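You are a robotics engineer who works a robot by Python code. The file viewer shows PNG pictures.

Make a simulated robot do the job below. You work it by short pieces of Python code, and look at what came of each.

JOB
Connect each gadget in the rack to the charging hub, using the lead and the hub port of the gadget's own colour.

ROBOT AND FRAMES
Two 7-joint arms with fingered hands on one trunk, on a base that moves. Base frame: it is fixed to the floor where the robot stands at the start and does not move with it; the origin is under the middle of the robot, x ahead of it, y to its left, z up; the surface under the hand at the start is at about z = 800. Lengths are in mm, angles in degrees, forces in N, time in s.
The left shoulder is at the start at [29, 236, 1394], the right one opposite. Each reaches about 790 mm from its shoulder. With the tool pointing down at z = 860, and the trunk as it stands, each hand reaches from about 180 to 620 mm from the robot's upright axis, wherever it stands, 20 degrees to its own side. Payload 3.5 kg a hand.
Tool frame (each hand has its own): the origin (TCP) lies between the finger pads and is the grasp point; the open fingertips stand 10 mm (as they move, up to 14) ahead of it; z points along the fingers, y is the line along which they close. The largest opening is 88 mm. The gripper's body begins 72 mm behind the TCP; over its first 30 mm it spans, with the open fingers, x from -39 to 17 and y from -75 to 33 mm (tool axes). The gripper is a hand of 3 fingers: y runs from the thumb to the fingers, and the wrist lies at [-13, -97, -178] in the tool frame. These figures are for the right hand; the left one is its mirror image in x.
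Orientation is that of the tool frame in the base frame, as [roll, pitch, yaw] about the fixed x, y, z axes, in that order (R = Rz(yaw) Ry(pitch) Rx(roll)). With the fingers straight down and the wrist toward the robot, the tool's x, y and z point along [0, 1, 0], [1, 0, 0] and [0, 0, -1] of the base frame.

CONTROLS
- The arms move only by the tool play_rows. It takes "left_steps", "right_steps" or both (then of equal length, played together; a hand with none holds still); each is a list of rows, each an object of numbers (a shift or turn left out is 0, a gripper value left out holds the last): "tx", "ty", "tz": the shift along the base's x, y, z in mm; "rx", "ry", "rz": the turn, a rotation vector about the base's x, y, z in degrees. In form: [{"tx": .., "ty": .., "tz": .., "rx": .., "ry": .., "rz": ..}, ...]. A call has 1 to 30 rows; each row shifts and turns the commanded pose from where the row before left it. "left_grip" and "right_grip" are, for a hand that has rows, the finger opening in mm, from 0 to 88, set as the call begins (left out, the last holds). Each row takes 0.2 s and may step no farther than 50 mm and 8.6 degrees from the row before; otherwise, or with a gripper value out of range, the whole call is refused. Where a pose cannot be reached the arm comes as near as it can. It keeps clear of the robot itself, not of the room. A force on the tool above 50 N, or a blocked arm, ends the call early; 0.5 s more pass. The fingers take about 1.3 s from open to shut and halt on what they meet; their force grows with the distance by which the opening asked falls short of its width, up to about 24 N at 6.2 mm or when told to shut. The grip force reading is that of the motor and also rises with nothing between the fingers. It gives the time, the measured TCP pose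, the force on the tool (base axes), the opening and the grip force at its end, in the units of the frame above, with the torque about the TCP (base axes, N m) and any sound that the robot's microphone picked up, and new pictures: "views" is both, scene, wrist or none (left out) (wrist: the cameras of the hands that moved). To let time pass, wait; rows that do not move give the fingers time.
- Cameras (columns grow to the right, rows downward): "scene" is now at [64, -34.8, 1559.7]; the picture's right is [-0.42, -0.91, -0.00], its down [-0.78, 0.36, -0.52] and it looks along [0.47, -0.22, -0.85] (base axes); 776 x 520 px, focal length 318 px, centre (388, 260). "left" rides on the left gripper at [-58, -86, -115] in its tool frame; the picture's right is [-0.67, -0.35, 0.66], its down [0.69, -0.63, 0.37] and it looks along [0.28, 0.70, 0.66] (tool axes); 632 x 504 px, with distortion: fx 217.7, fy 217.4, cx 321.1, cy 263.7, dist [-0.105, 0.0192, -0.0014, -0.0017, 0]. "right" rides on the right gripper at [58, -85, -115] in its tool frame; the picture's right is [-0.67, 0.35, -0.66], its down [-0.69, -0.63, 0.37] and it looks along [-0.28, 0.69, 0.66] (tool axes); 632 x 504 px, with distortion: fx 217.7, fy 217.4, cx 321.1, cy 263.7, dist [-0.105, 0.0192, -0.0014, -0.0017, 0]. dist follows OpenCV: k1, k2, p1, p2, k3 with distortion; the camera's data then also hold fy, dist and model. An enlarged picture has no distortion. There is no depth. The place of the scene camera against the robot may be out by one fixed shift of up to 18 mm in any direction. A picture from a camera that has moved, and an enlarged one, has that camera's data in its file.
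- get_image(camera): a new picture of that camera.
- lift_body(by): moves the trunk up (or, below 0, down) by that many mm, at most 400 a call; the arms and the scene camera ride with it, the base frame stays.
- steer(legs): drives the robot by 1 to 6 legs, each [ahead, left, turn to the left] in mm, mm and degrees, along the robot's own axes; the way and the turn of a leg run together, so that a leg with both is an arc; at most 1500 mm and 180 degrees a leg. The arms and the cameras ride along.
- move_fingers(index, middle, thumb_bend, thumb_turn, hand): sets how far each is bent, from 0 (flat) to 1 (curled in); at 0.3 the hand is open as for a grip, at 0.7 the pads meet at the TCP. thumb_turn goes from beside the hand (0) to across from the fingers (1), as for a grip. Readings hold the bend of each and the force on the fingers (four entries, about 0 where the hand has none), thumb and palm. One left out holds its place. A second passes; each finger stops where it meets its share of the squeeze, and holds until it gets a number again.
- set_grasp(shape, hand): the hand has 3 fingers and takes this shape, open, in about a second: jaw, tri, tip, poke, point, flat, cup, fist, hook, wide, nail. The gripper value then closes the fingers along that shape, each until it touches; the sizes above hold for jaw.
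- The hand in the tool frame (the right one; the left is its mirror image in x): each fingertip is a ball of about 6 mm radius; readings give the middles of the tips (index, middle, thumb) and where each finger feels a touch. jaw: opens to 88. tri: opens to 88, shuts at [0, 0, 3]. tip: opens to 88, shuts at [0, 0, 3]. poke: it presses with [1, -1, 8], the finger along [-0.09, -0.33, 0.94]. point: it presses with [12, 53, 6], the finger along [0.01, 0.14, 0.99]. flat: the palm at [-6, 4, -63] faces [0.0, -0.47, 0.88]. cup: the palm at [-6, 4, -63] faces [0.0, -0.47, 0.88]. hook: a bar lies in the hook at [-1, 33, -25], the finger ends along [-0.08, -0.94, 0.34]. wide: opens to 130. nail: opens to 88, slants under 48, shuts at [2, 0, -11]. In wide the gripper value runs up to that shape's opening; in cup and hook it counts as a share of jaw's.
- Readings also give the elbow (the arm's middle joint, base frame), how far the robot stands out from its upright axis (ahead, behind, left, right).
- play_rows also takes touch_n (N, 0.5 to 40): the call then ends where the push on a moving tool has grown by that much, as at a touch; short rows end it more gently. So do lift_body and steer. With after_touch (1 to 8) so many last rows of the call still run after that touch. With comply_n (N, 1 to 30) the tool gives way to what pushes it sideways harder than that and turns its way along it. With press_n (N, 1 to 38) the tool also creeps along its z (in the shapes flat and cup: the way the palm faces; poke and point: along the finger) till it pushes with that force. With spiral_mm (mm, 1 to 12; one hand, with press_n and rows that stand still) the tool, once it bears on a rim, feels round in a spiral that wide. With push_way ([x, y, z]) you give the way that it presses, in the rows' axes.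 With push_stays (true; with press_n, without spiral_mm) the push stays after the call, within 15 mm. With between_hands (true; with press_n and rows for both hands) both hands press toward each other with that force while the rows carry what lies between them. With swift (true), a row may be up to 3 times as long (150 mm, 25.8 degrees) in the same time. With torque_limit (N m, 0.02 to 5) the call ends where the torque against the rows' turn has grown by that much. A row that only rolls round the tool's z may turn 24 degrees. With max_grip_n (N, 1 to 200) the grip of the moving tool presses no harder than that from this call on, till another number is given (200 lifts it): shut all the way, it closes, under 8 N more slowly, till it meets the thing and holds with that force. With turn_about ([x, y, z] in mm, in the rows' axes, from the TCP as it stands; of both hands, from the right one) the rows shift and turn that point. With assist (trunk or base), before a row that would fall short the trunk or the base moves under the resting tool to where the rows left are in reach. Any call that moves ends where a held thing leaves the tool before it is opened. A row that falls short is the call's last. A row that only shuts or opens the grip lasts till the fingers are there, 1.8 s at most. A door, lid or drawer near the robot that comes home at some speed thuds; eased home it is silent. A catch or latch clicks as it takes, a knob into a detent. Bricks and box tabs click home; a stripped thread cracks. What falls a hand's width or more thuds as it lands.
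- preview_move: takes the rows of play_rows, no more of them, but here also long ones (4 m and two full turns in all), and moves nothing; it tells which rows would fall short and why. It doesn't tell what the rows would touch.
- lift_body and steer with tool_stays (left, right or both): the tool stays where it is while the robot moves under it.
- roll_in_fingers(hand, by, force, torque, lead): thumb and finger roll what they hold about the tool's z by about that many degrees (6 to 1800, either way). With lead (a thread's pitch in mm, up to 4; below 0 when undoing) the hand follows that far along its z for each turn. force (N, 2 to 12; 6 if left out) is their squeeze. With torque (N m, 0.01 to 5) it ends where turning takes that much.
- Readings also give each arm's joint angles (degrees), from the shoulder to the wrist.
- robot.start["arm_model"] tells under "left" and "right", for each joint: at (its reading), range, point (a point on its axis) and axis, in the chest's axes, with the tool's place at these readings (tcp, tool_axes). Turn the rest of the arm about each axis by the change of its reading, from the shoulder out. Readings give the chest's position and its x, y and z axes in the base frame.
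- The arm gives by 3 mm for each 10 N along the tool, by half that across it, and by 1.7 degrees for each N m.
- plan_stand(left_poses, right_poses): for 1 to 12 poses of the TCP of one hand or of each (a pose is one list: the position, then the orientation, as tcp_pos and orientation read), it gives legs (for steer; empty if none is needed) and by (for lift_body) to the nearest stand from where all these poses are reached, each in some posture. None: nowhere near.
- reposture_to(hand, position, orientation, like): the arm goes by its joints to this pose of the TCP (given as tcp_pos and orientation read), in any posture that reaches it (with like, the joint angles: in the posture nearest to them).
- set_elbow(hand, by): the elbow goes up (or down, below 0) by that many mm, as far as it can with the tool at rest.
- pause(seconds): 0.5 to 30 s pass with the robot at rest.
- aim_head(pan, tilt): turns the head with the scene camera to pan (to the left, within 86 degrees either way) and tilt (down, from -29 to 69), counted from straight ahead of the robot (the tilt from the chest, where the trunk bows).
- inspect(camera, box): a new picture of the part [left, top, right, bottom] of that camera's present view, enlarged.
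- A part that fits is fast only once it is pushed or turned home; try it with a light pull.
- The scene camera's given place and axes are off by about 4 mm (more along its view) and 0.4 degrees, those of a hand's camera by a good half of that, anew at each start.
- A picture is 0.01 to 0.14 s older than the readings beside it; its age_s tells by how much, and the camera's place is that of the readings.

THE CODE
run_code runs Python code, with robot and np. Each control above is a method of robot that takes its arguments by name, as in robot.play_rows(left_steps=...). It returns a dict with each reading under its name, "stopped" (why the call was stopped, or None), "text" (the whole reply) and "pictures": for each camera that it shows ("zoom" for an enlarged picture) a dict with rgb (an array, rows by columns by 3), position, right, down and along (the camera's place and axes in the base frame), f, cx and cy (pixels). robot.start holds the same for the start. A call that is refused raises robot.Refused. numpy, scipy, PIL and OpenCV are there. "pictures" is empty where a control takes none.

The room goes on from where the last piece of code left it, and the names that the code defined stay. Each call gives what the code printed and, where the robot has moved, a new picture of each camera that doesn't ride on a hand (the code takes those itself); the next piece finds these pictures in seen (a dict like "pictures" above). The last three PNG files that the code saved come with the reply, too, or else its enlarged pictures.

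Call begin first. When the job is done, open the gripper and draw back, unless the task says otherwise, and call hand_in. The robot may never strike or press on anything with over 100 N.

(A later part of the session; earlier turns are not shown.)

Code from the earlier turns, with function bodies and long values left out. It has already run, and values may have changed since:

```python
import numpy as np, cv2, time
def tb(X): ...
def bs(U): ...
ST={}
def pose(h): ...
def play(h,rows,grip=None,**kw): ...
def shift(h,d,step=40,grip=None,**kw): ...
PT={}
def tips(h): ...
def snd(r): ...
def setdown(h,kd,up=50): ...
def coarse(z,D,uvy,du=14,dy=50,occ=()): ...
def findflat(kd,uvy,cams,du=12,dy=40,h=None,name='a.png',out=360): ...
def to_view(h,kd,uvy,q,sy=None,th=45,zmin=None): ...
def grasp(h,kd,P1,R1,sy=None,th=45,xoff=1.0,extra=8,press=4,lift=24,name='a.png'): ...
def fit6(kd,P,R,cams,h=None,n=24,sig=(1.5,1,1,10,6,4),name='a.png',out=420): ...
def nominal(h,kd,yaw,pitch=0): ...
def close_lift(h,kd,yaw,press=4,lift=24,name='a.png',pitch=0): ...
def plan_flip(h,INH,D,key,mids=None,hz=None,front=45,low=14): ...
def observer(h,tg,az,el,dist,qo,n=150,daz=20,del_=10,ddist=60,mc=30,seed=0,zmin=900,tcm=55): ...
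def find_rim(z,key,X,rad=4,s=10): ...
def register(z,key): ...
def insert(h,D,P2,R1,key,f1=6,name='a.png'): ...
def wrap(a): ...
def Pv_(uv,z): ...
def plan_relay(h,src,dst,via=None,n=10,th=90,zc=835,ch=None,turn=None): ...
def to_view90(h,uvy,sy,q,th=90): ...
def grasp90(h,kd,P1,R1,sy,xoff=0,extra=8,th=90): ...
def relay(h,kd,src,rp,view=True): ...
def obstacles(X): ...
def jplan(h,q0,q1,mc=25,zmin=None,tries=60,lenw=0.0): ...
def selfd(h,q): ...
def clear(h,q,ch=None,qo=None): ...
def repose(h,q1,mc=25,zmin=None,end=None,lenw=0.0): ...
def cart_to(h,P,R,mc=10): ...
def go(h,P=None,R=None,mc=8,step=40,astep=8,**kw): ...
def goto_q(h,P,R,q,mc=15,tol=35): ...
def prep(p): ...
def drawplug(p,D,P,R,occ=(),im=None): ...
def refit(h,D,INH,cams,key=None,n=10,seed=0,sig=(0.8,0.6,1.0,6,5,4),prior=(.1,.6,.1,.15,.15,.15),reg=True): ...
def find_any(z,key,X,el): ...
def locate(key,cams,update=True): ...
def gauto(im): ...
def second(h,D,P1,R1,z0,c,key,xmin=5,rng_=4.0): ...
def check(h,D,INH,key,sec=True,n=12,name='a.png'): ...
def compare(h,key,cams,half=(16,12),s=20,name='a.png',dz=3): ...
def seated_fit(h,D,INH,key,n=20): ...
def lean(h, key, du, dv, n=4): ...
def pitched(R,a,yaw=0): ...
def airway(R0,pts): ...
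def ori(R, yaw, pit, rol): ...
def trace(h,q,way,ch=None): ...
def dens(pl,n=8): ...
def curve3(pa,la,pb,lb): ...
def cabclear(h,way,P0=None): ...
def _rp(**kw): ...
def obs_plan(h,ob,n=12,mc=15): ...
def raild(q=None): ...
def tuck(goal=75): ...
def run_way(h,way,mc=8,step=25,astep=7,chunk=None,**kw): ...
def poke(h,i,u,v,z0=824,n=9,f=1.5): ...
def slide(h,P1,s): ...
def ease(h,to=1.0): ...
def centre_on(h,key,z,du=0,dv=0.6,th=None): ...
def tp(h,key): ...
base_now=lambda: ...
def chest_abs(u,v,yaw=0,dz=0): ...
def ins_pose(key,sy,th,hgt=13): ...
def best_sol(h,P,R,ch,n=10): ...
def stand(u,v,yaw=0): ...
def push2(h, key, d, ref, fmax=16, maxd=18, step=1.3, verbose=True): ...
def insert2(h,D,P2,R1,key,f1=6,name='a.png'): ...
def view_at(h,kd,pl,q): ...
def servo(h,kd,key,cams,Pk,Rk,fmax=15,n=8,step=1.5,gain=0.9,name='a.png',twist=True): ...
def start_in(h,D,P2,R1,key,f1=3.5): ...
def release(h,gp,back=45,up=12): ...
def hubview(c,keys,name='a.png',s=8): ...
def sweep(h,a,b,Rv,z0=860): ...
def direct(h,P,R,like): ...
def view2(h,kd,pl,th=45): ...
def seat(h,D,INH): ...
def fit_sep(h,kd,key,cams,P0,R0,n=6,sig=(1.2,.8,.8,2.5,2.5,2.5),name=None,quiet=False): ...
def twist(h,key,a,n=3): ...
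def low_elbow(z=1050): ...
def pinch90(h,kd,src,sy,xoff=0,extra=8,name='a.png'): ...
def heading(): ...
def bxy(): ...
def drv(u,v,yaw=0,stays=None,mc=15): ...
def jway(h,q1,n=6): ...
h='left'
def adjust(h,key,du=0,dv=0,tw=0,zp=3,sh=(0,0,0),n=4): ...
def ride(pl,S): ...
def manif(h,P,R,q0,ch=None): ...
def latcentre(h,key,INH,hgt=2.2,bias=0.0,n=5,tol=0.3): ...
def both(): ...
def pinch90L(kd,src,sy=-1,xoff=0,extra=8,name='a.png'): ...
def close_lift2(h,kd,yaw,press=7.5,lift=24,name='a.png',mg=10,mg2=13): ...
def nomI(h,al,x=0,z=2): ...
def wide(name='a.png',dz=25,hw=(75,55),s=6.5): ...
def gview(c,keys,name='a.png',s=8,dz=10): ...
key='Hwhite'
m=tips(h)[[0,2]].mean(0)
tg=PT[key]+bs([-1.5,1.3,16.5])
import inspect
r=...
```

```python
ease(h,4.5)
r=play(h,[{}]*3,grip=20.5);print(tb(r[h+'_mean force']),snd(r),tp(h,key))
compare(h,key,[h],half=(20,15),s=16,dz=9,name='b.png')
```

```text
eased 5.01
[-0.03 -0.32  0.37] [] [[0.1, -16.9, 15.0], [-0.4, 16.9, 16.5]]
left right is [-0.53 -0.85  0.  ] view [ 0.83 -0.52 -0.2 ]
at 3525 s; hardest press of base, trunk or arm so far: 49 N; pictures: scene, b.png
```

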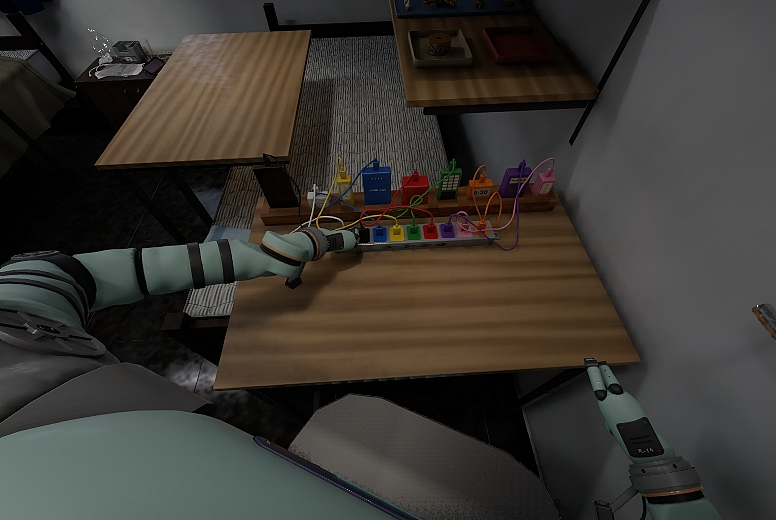

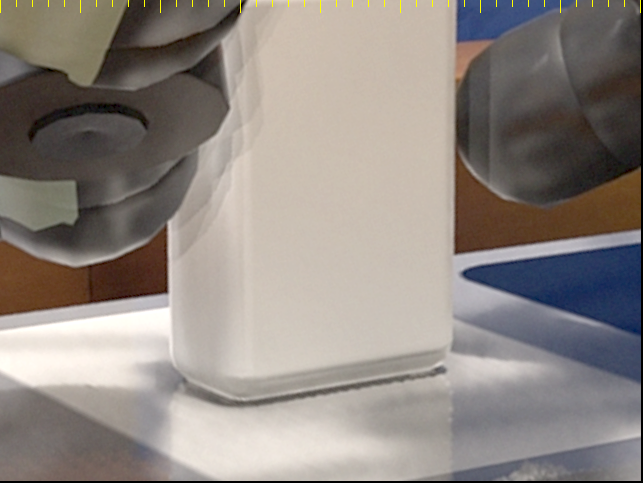

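```python
r=shift(h,[0,0,3],step=2)
r=shift(h,-pose(h)[1][:,2]*48,step=8,touch_n=4);print(r['stopped'],snd(r),tp(h,key))
hubview(h,['Hwhite','Hblack','Hblue'],s=11)
```

```text
None [] [[-40.1, -19.1, 42.8], [-40.5, 14.7, 44.4]]
at 3528 s; hardest press of base, trunk or arm so far: 49 N; pictures: scene, a.png
```

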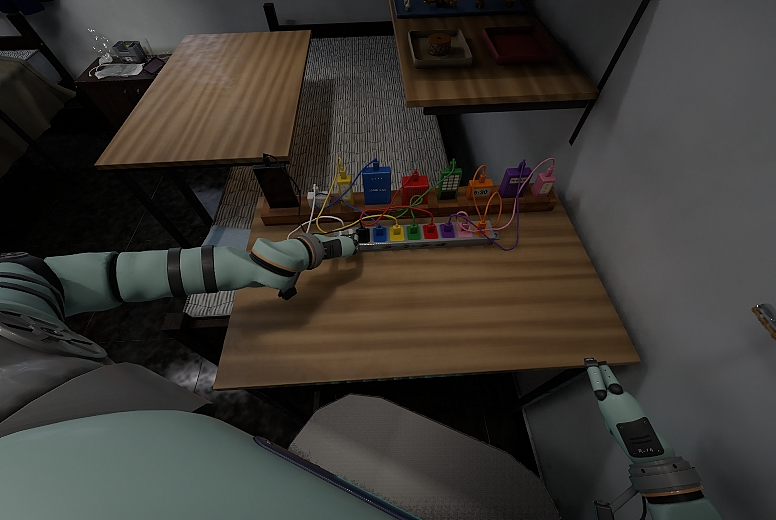

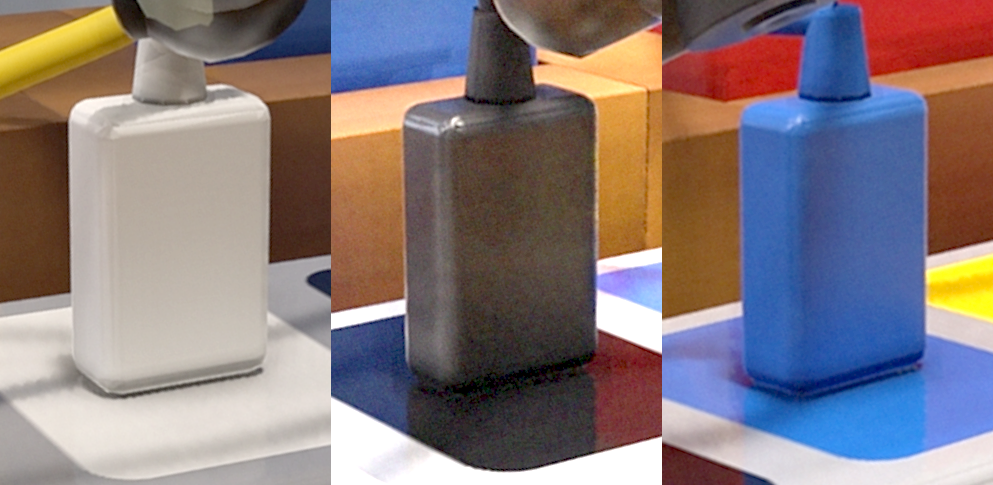

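```python
r=shift(h,-pose(h)[1][:,2]*50,step=10,touch_n=4);print(r['stopped'],snd(r),tb(pose(h)[0]))
r=shift(h,bs([-20,0,50]),step=10,touch_n=4);print(r['stopped'],snd(r),tb(pose(h)[0]))
r=robot.get_image(camera='left')
from PIL import Image
Image.fromarray(r['pictures']['left']['rgb']).resize((1264,1008),Image.LANCZOS).save('a.png')
```

```text
None [] [573.91  91.23 906.7 ]
None [] [552.08  92.22 956.8 ]
at 3533 s; hardest press of base, trunk or arm so far: 49 N; pictures: scene, a.png
```

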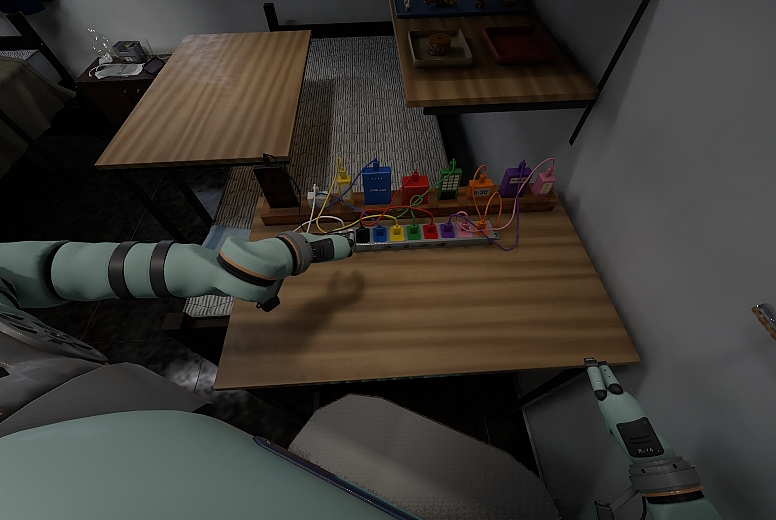

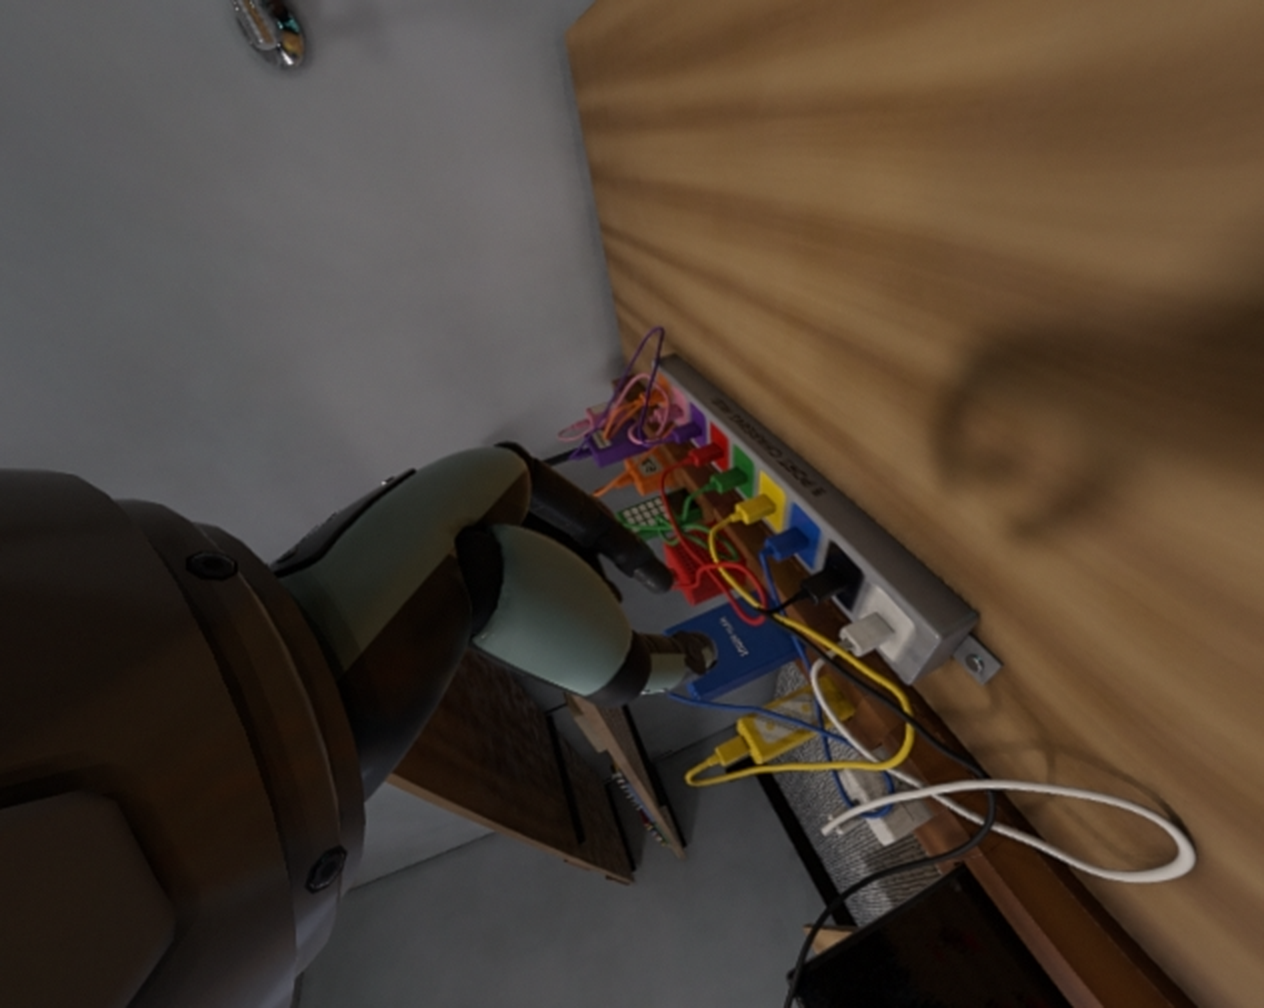

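```python
print('right',tb(pose('right')[0]),pose('right')[1])
d=bs([-70,70,20])
pv=robot.preview_move(left_steps=[dict(tx=float(d[0]),ty=float(d[1]),tz=float(d[2]))]);print(pv['text'][:400])
```

```text
right [ 292.97 -284.1   940.3 ] [[ 0.16  0.68  0.72]
 [ 0.87  0.24 -0.42]
 [-0.46  0.69 -0.56]]
left hand would fall short: row 1 (row 1: joint 4 at its end (1 is at the shoulder); short by 55.0 mm and 0.0 degrees; the last pose is in reach with the trunk moved by 50.0 mm; with assist the robot looks for a place from which the rows are in reach)
left fingertips at the last pose, as now bent (base frame): [[507.0, 4.0, 974.0], [483.0, 31.0, 1007.0], [516.0, 37.0, 975.0]]
at 3533 s; hardest press of base, trunk or arm so far: 49 N; pictures: scene
```

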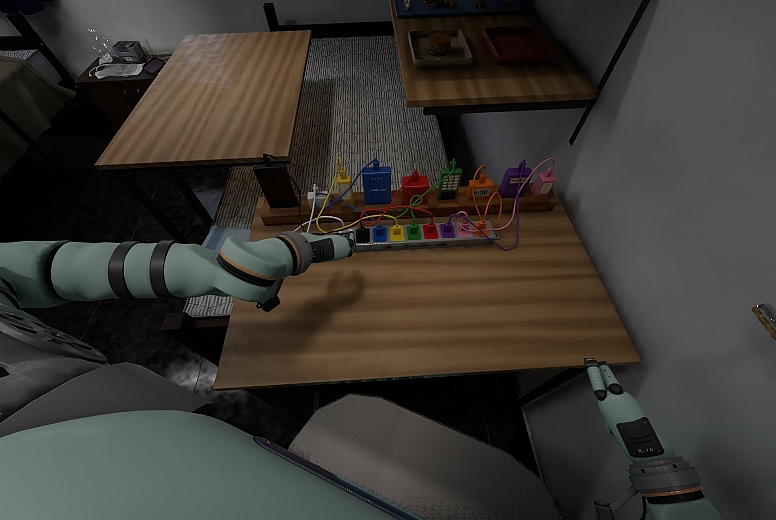

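```python
for dd in [(-50,-60,0),(-60,-90,0),(-40,-50,0),(-70,-110,0),(-30,-40,0)]:
    d=bs(dd)
    pv=robot.preview_move(left_steps=[dict(tx=float(d[0]),ty=float(d[1]),tz=float(d[2]))]);print(dd,pv['text'][:200].replace('\n',' | '))
```

```text
(-50, -60, 0) every row is in reach | left fingertips at the last pose, as now bent (base frame): [[490.0, -127.0, 954.0], [466.0, -100.0, 987.0], [499.0, -94.0, 955.0]]
(-60, -90, 0) every row is in reach | left fingertips at the last pose, as now bent (base frame): [[473.0, -153.0, 954.0], [448.0, -126.0, 987.0], [481.0, -120.0, 955.0]]
(-40, -50, 0) every row is in reach | left fingertips at the last pose, as now bent (base frame): [[503.0, -120.0, 954.0], [478.0, -93.0, 987.0], [511.0, -87.0, 955.0]]
(-70, -110, 0) every row is in reach | left fingertips at the last pose, as now bent (base frame): [[457.0, -169.0, 954.0], [433.0, -142.0, 987.0], [466.0, -136.0, 955.0]]
(-30, -40, 0) every row is in reach | left fingertips at the last pose, as now bent (base frame): [[515.0, -113.0, 954.0], [491.0, -86.0, 987.0], [524.0, -80.0, 955.0]]
at 3533 s; hardest press of base, trunk or arm so far: 49 N; pictures: scene
```

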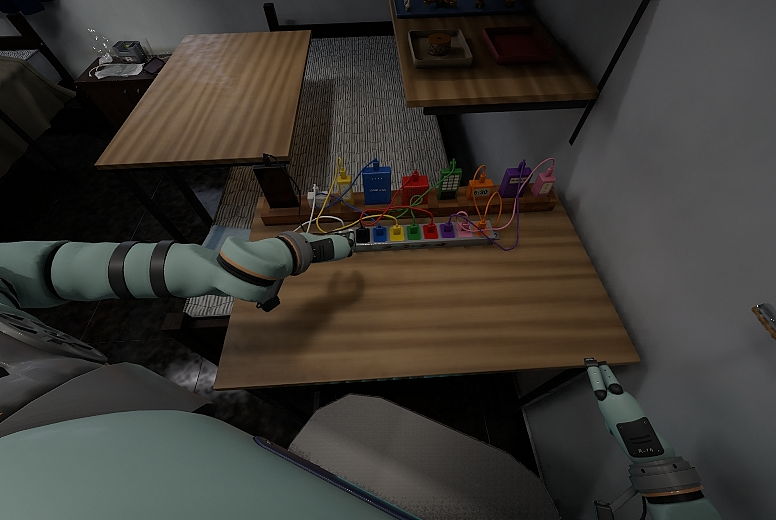

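```python
r=shift('left',bs([-70,-110,0]),step=10,touch_n=5);print(r['stopped'],snd(r),tb(pose('left')[0]))
r=play('left',[{}]*4,grip=88);print(r['stopped'],snd(r))
r=play('right',[{}]*4,grip=88);print(r['stopped'],snd(r))
r=robot.pause(seconds=5);print(r['text'][:1500])
ims=[]
for box in ([245,140,415,260],[400,140,570,260]):
    z=robot.inspect(camera='scene',box=box)['pictures']['zoom']['rgb'];ims.append(z)
for n,im in zip(['a.png','b.png'],ims):
    g=(255*(im/255.)**0.75).astype(np.uint8)
    Image.fromarray(g).resize((1190,840),Image.LANCZOS).save(n)
```

```text
None [] [481.91 -21.3  957.7 ]
None []
None []
time_s: 3555.7
left_tcp_pos: [457.2, -153.9, 957.6]
left_orientation: [-178.2, -54.0, -17.3]
left_ft_force: [0.4, 0.1, -0.2]
left_mean force: [-0.02, -0.05, 0.12]
left_wrist_torque: [0.0, 0.0, -0.02]
left_width: 82.6
left_grasp_force: 0.1
left_shape: tip
left_bend: [0.3, 0.93, 0.34, 0.98]
left_finger forces: [0.0, 0.1, 0.0, 0.0, 0.0, 0.1]
left_fingertips: [[0.3, 48.8, 1.9], [8.1, -2.9, -39.2], [-0.3, -50.5, 1.0]]
left_joint angles: [18.1, 44.4, -53.5, 139.5, 11.2, -84.9, 17.8]
left_elbow: [464.9, 235.4, 1022.7]
right_tcp_pos: [202.9, -354.1, 940.3]
right_orientation: [128.9, 27.5, 79.6]
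right_ft_force: [-0.4, -0.1, 0.0]
right_mean force: [0.06, 0.08, 0.02]
right_wrist_torque: [-0.01, -0.02, 0.04]
right_width: 82.9
right_grasp_force: 0.1
right_shape: nail
right_bend: [0.3, 0.93, 0.34, 0.97]
right_finger forces: [0.0, 0.0, 0.0, 0.0, 0.1, 0.0]
right_fingertips: [[-0.8, 50.2, 2.5], [-7.6, -2.6, -40.0], [0.5, -50.5, 0.7]]
right_joint angles: [-32.3, 20.3, -8.5, 130.2, 100.6, -23.8, -101.5]
right_elbow: [-235.7, -154.0, 998.3]
trunk travel left (down, up): [-316.0, 138.0]
robot x, y, heading: [86.5, -2.4, -41.8]
stands out: [409.0, 260.0, 501.0, 391.0]
chest position: [77.4, 7.5, 1242.0]
chest axes: [[0.7435, -0.6667, -0.0524], [0.6676, 0.7445, -0.0001], [0.0391, -0.0349, 0.9986]]
head pan, tilt: [22.1, 52.9]
hardest press of base, trunk or arm so far: 49 N
stops so far: 5
at 3556 s; hardest press of base, trunk or arm so far: 49 N; pictures: scene, a.png, b.png
```

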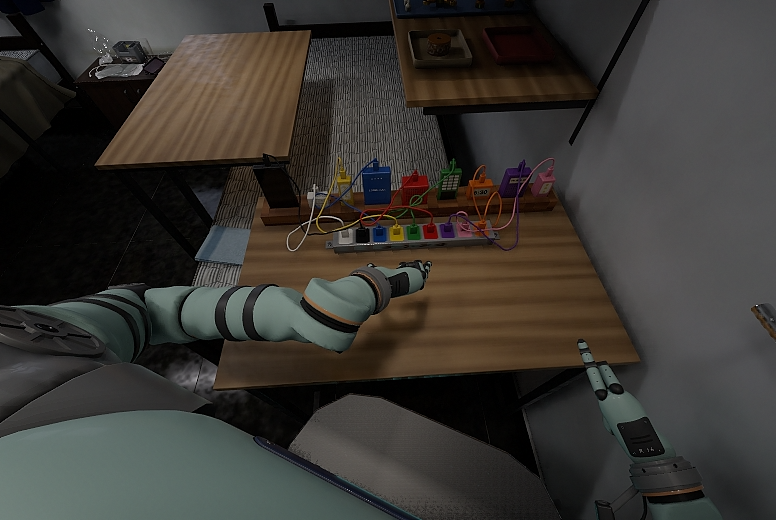

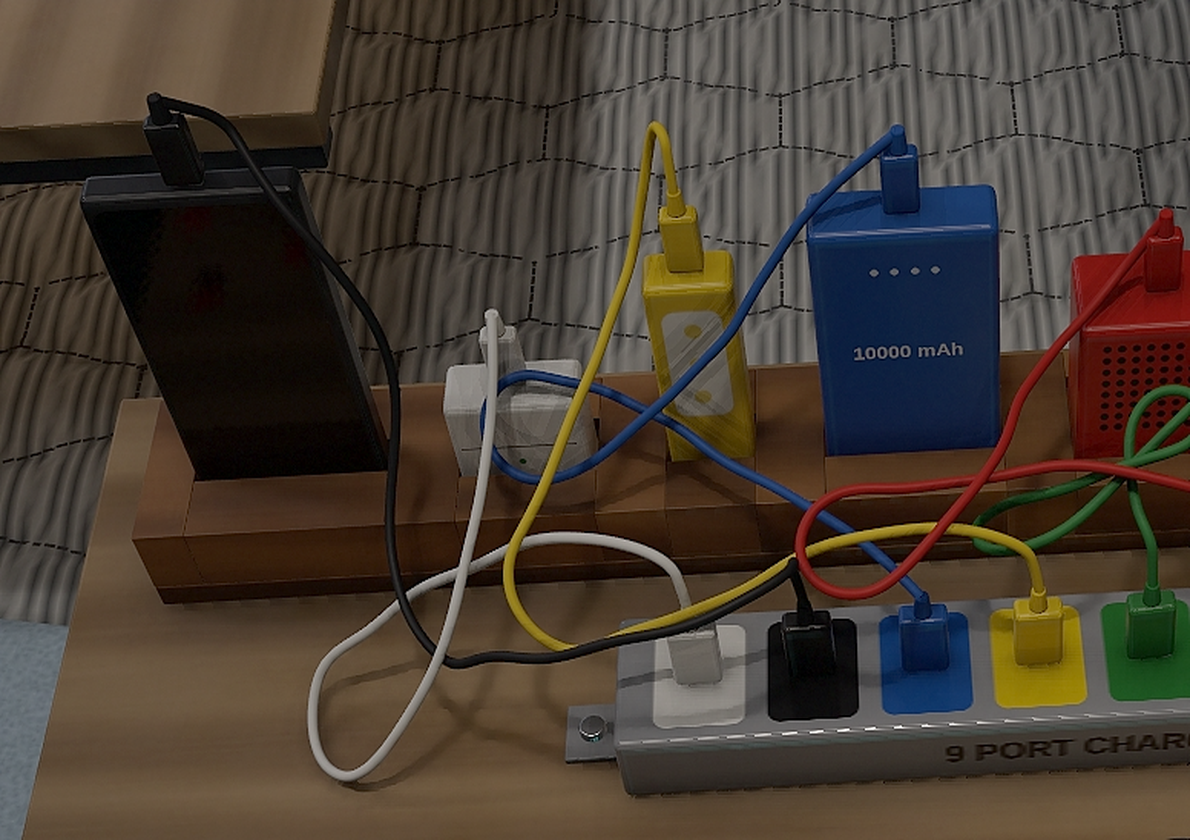

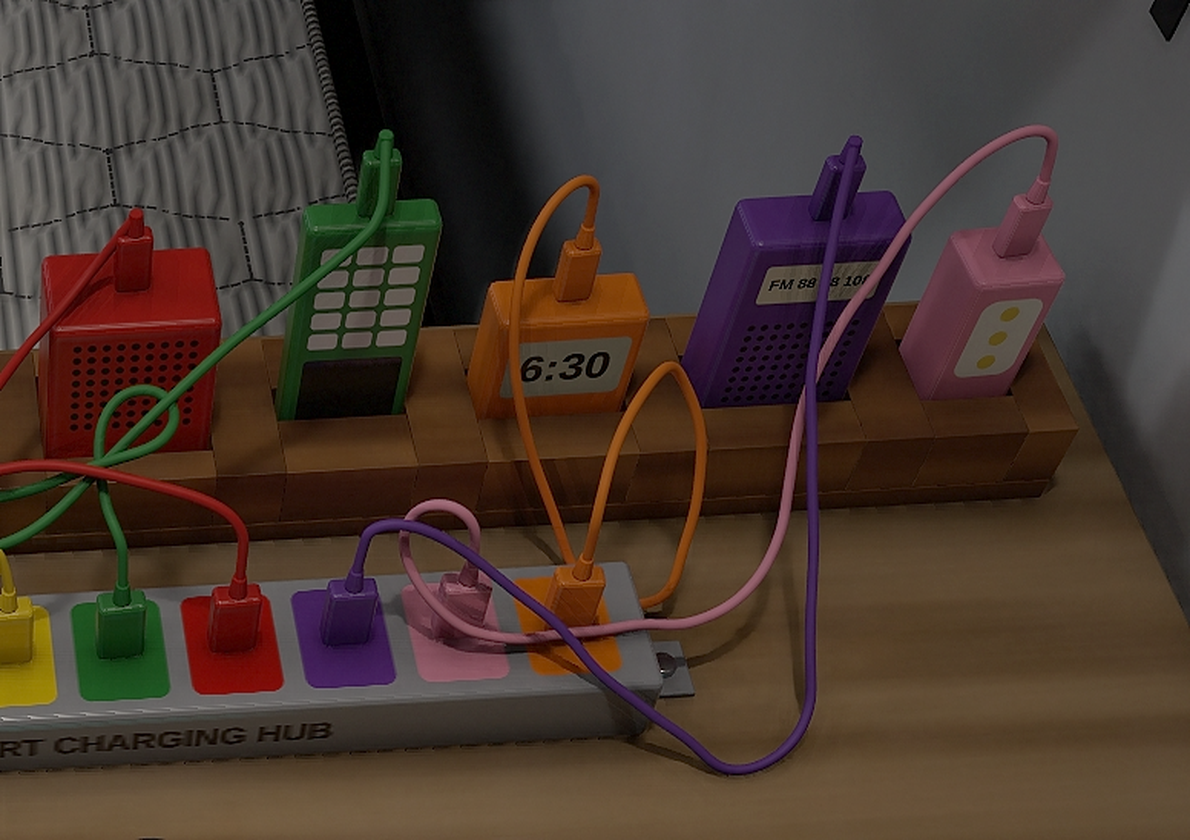

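Request:
hand_in()

```text
Handed in.
```

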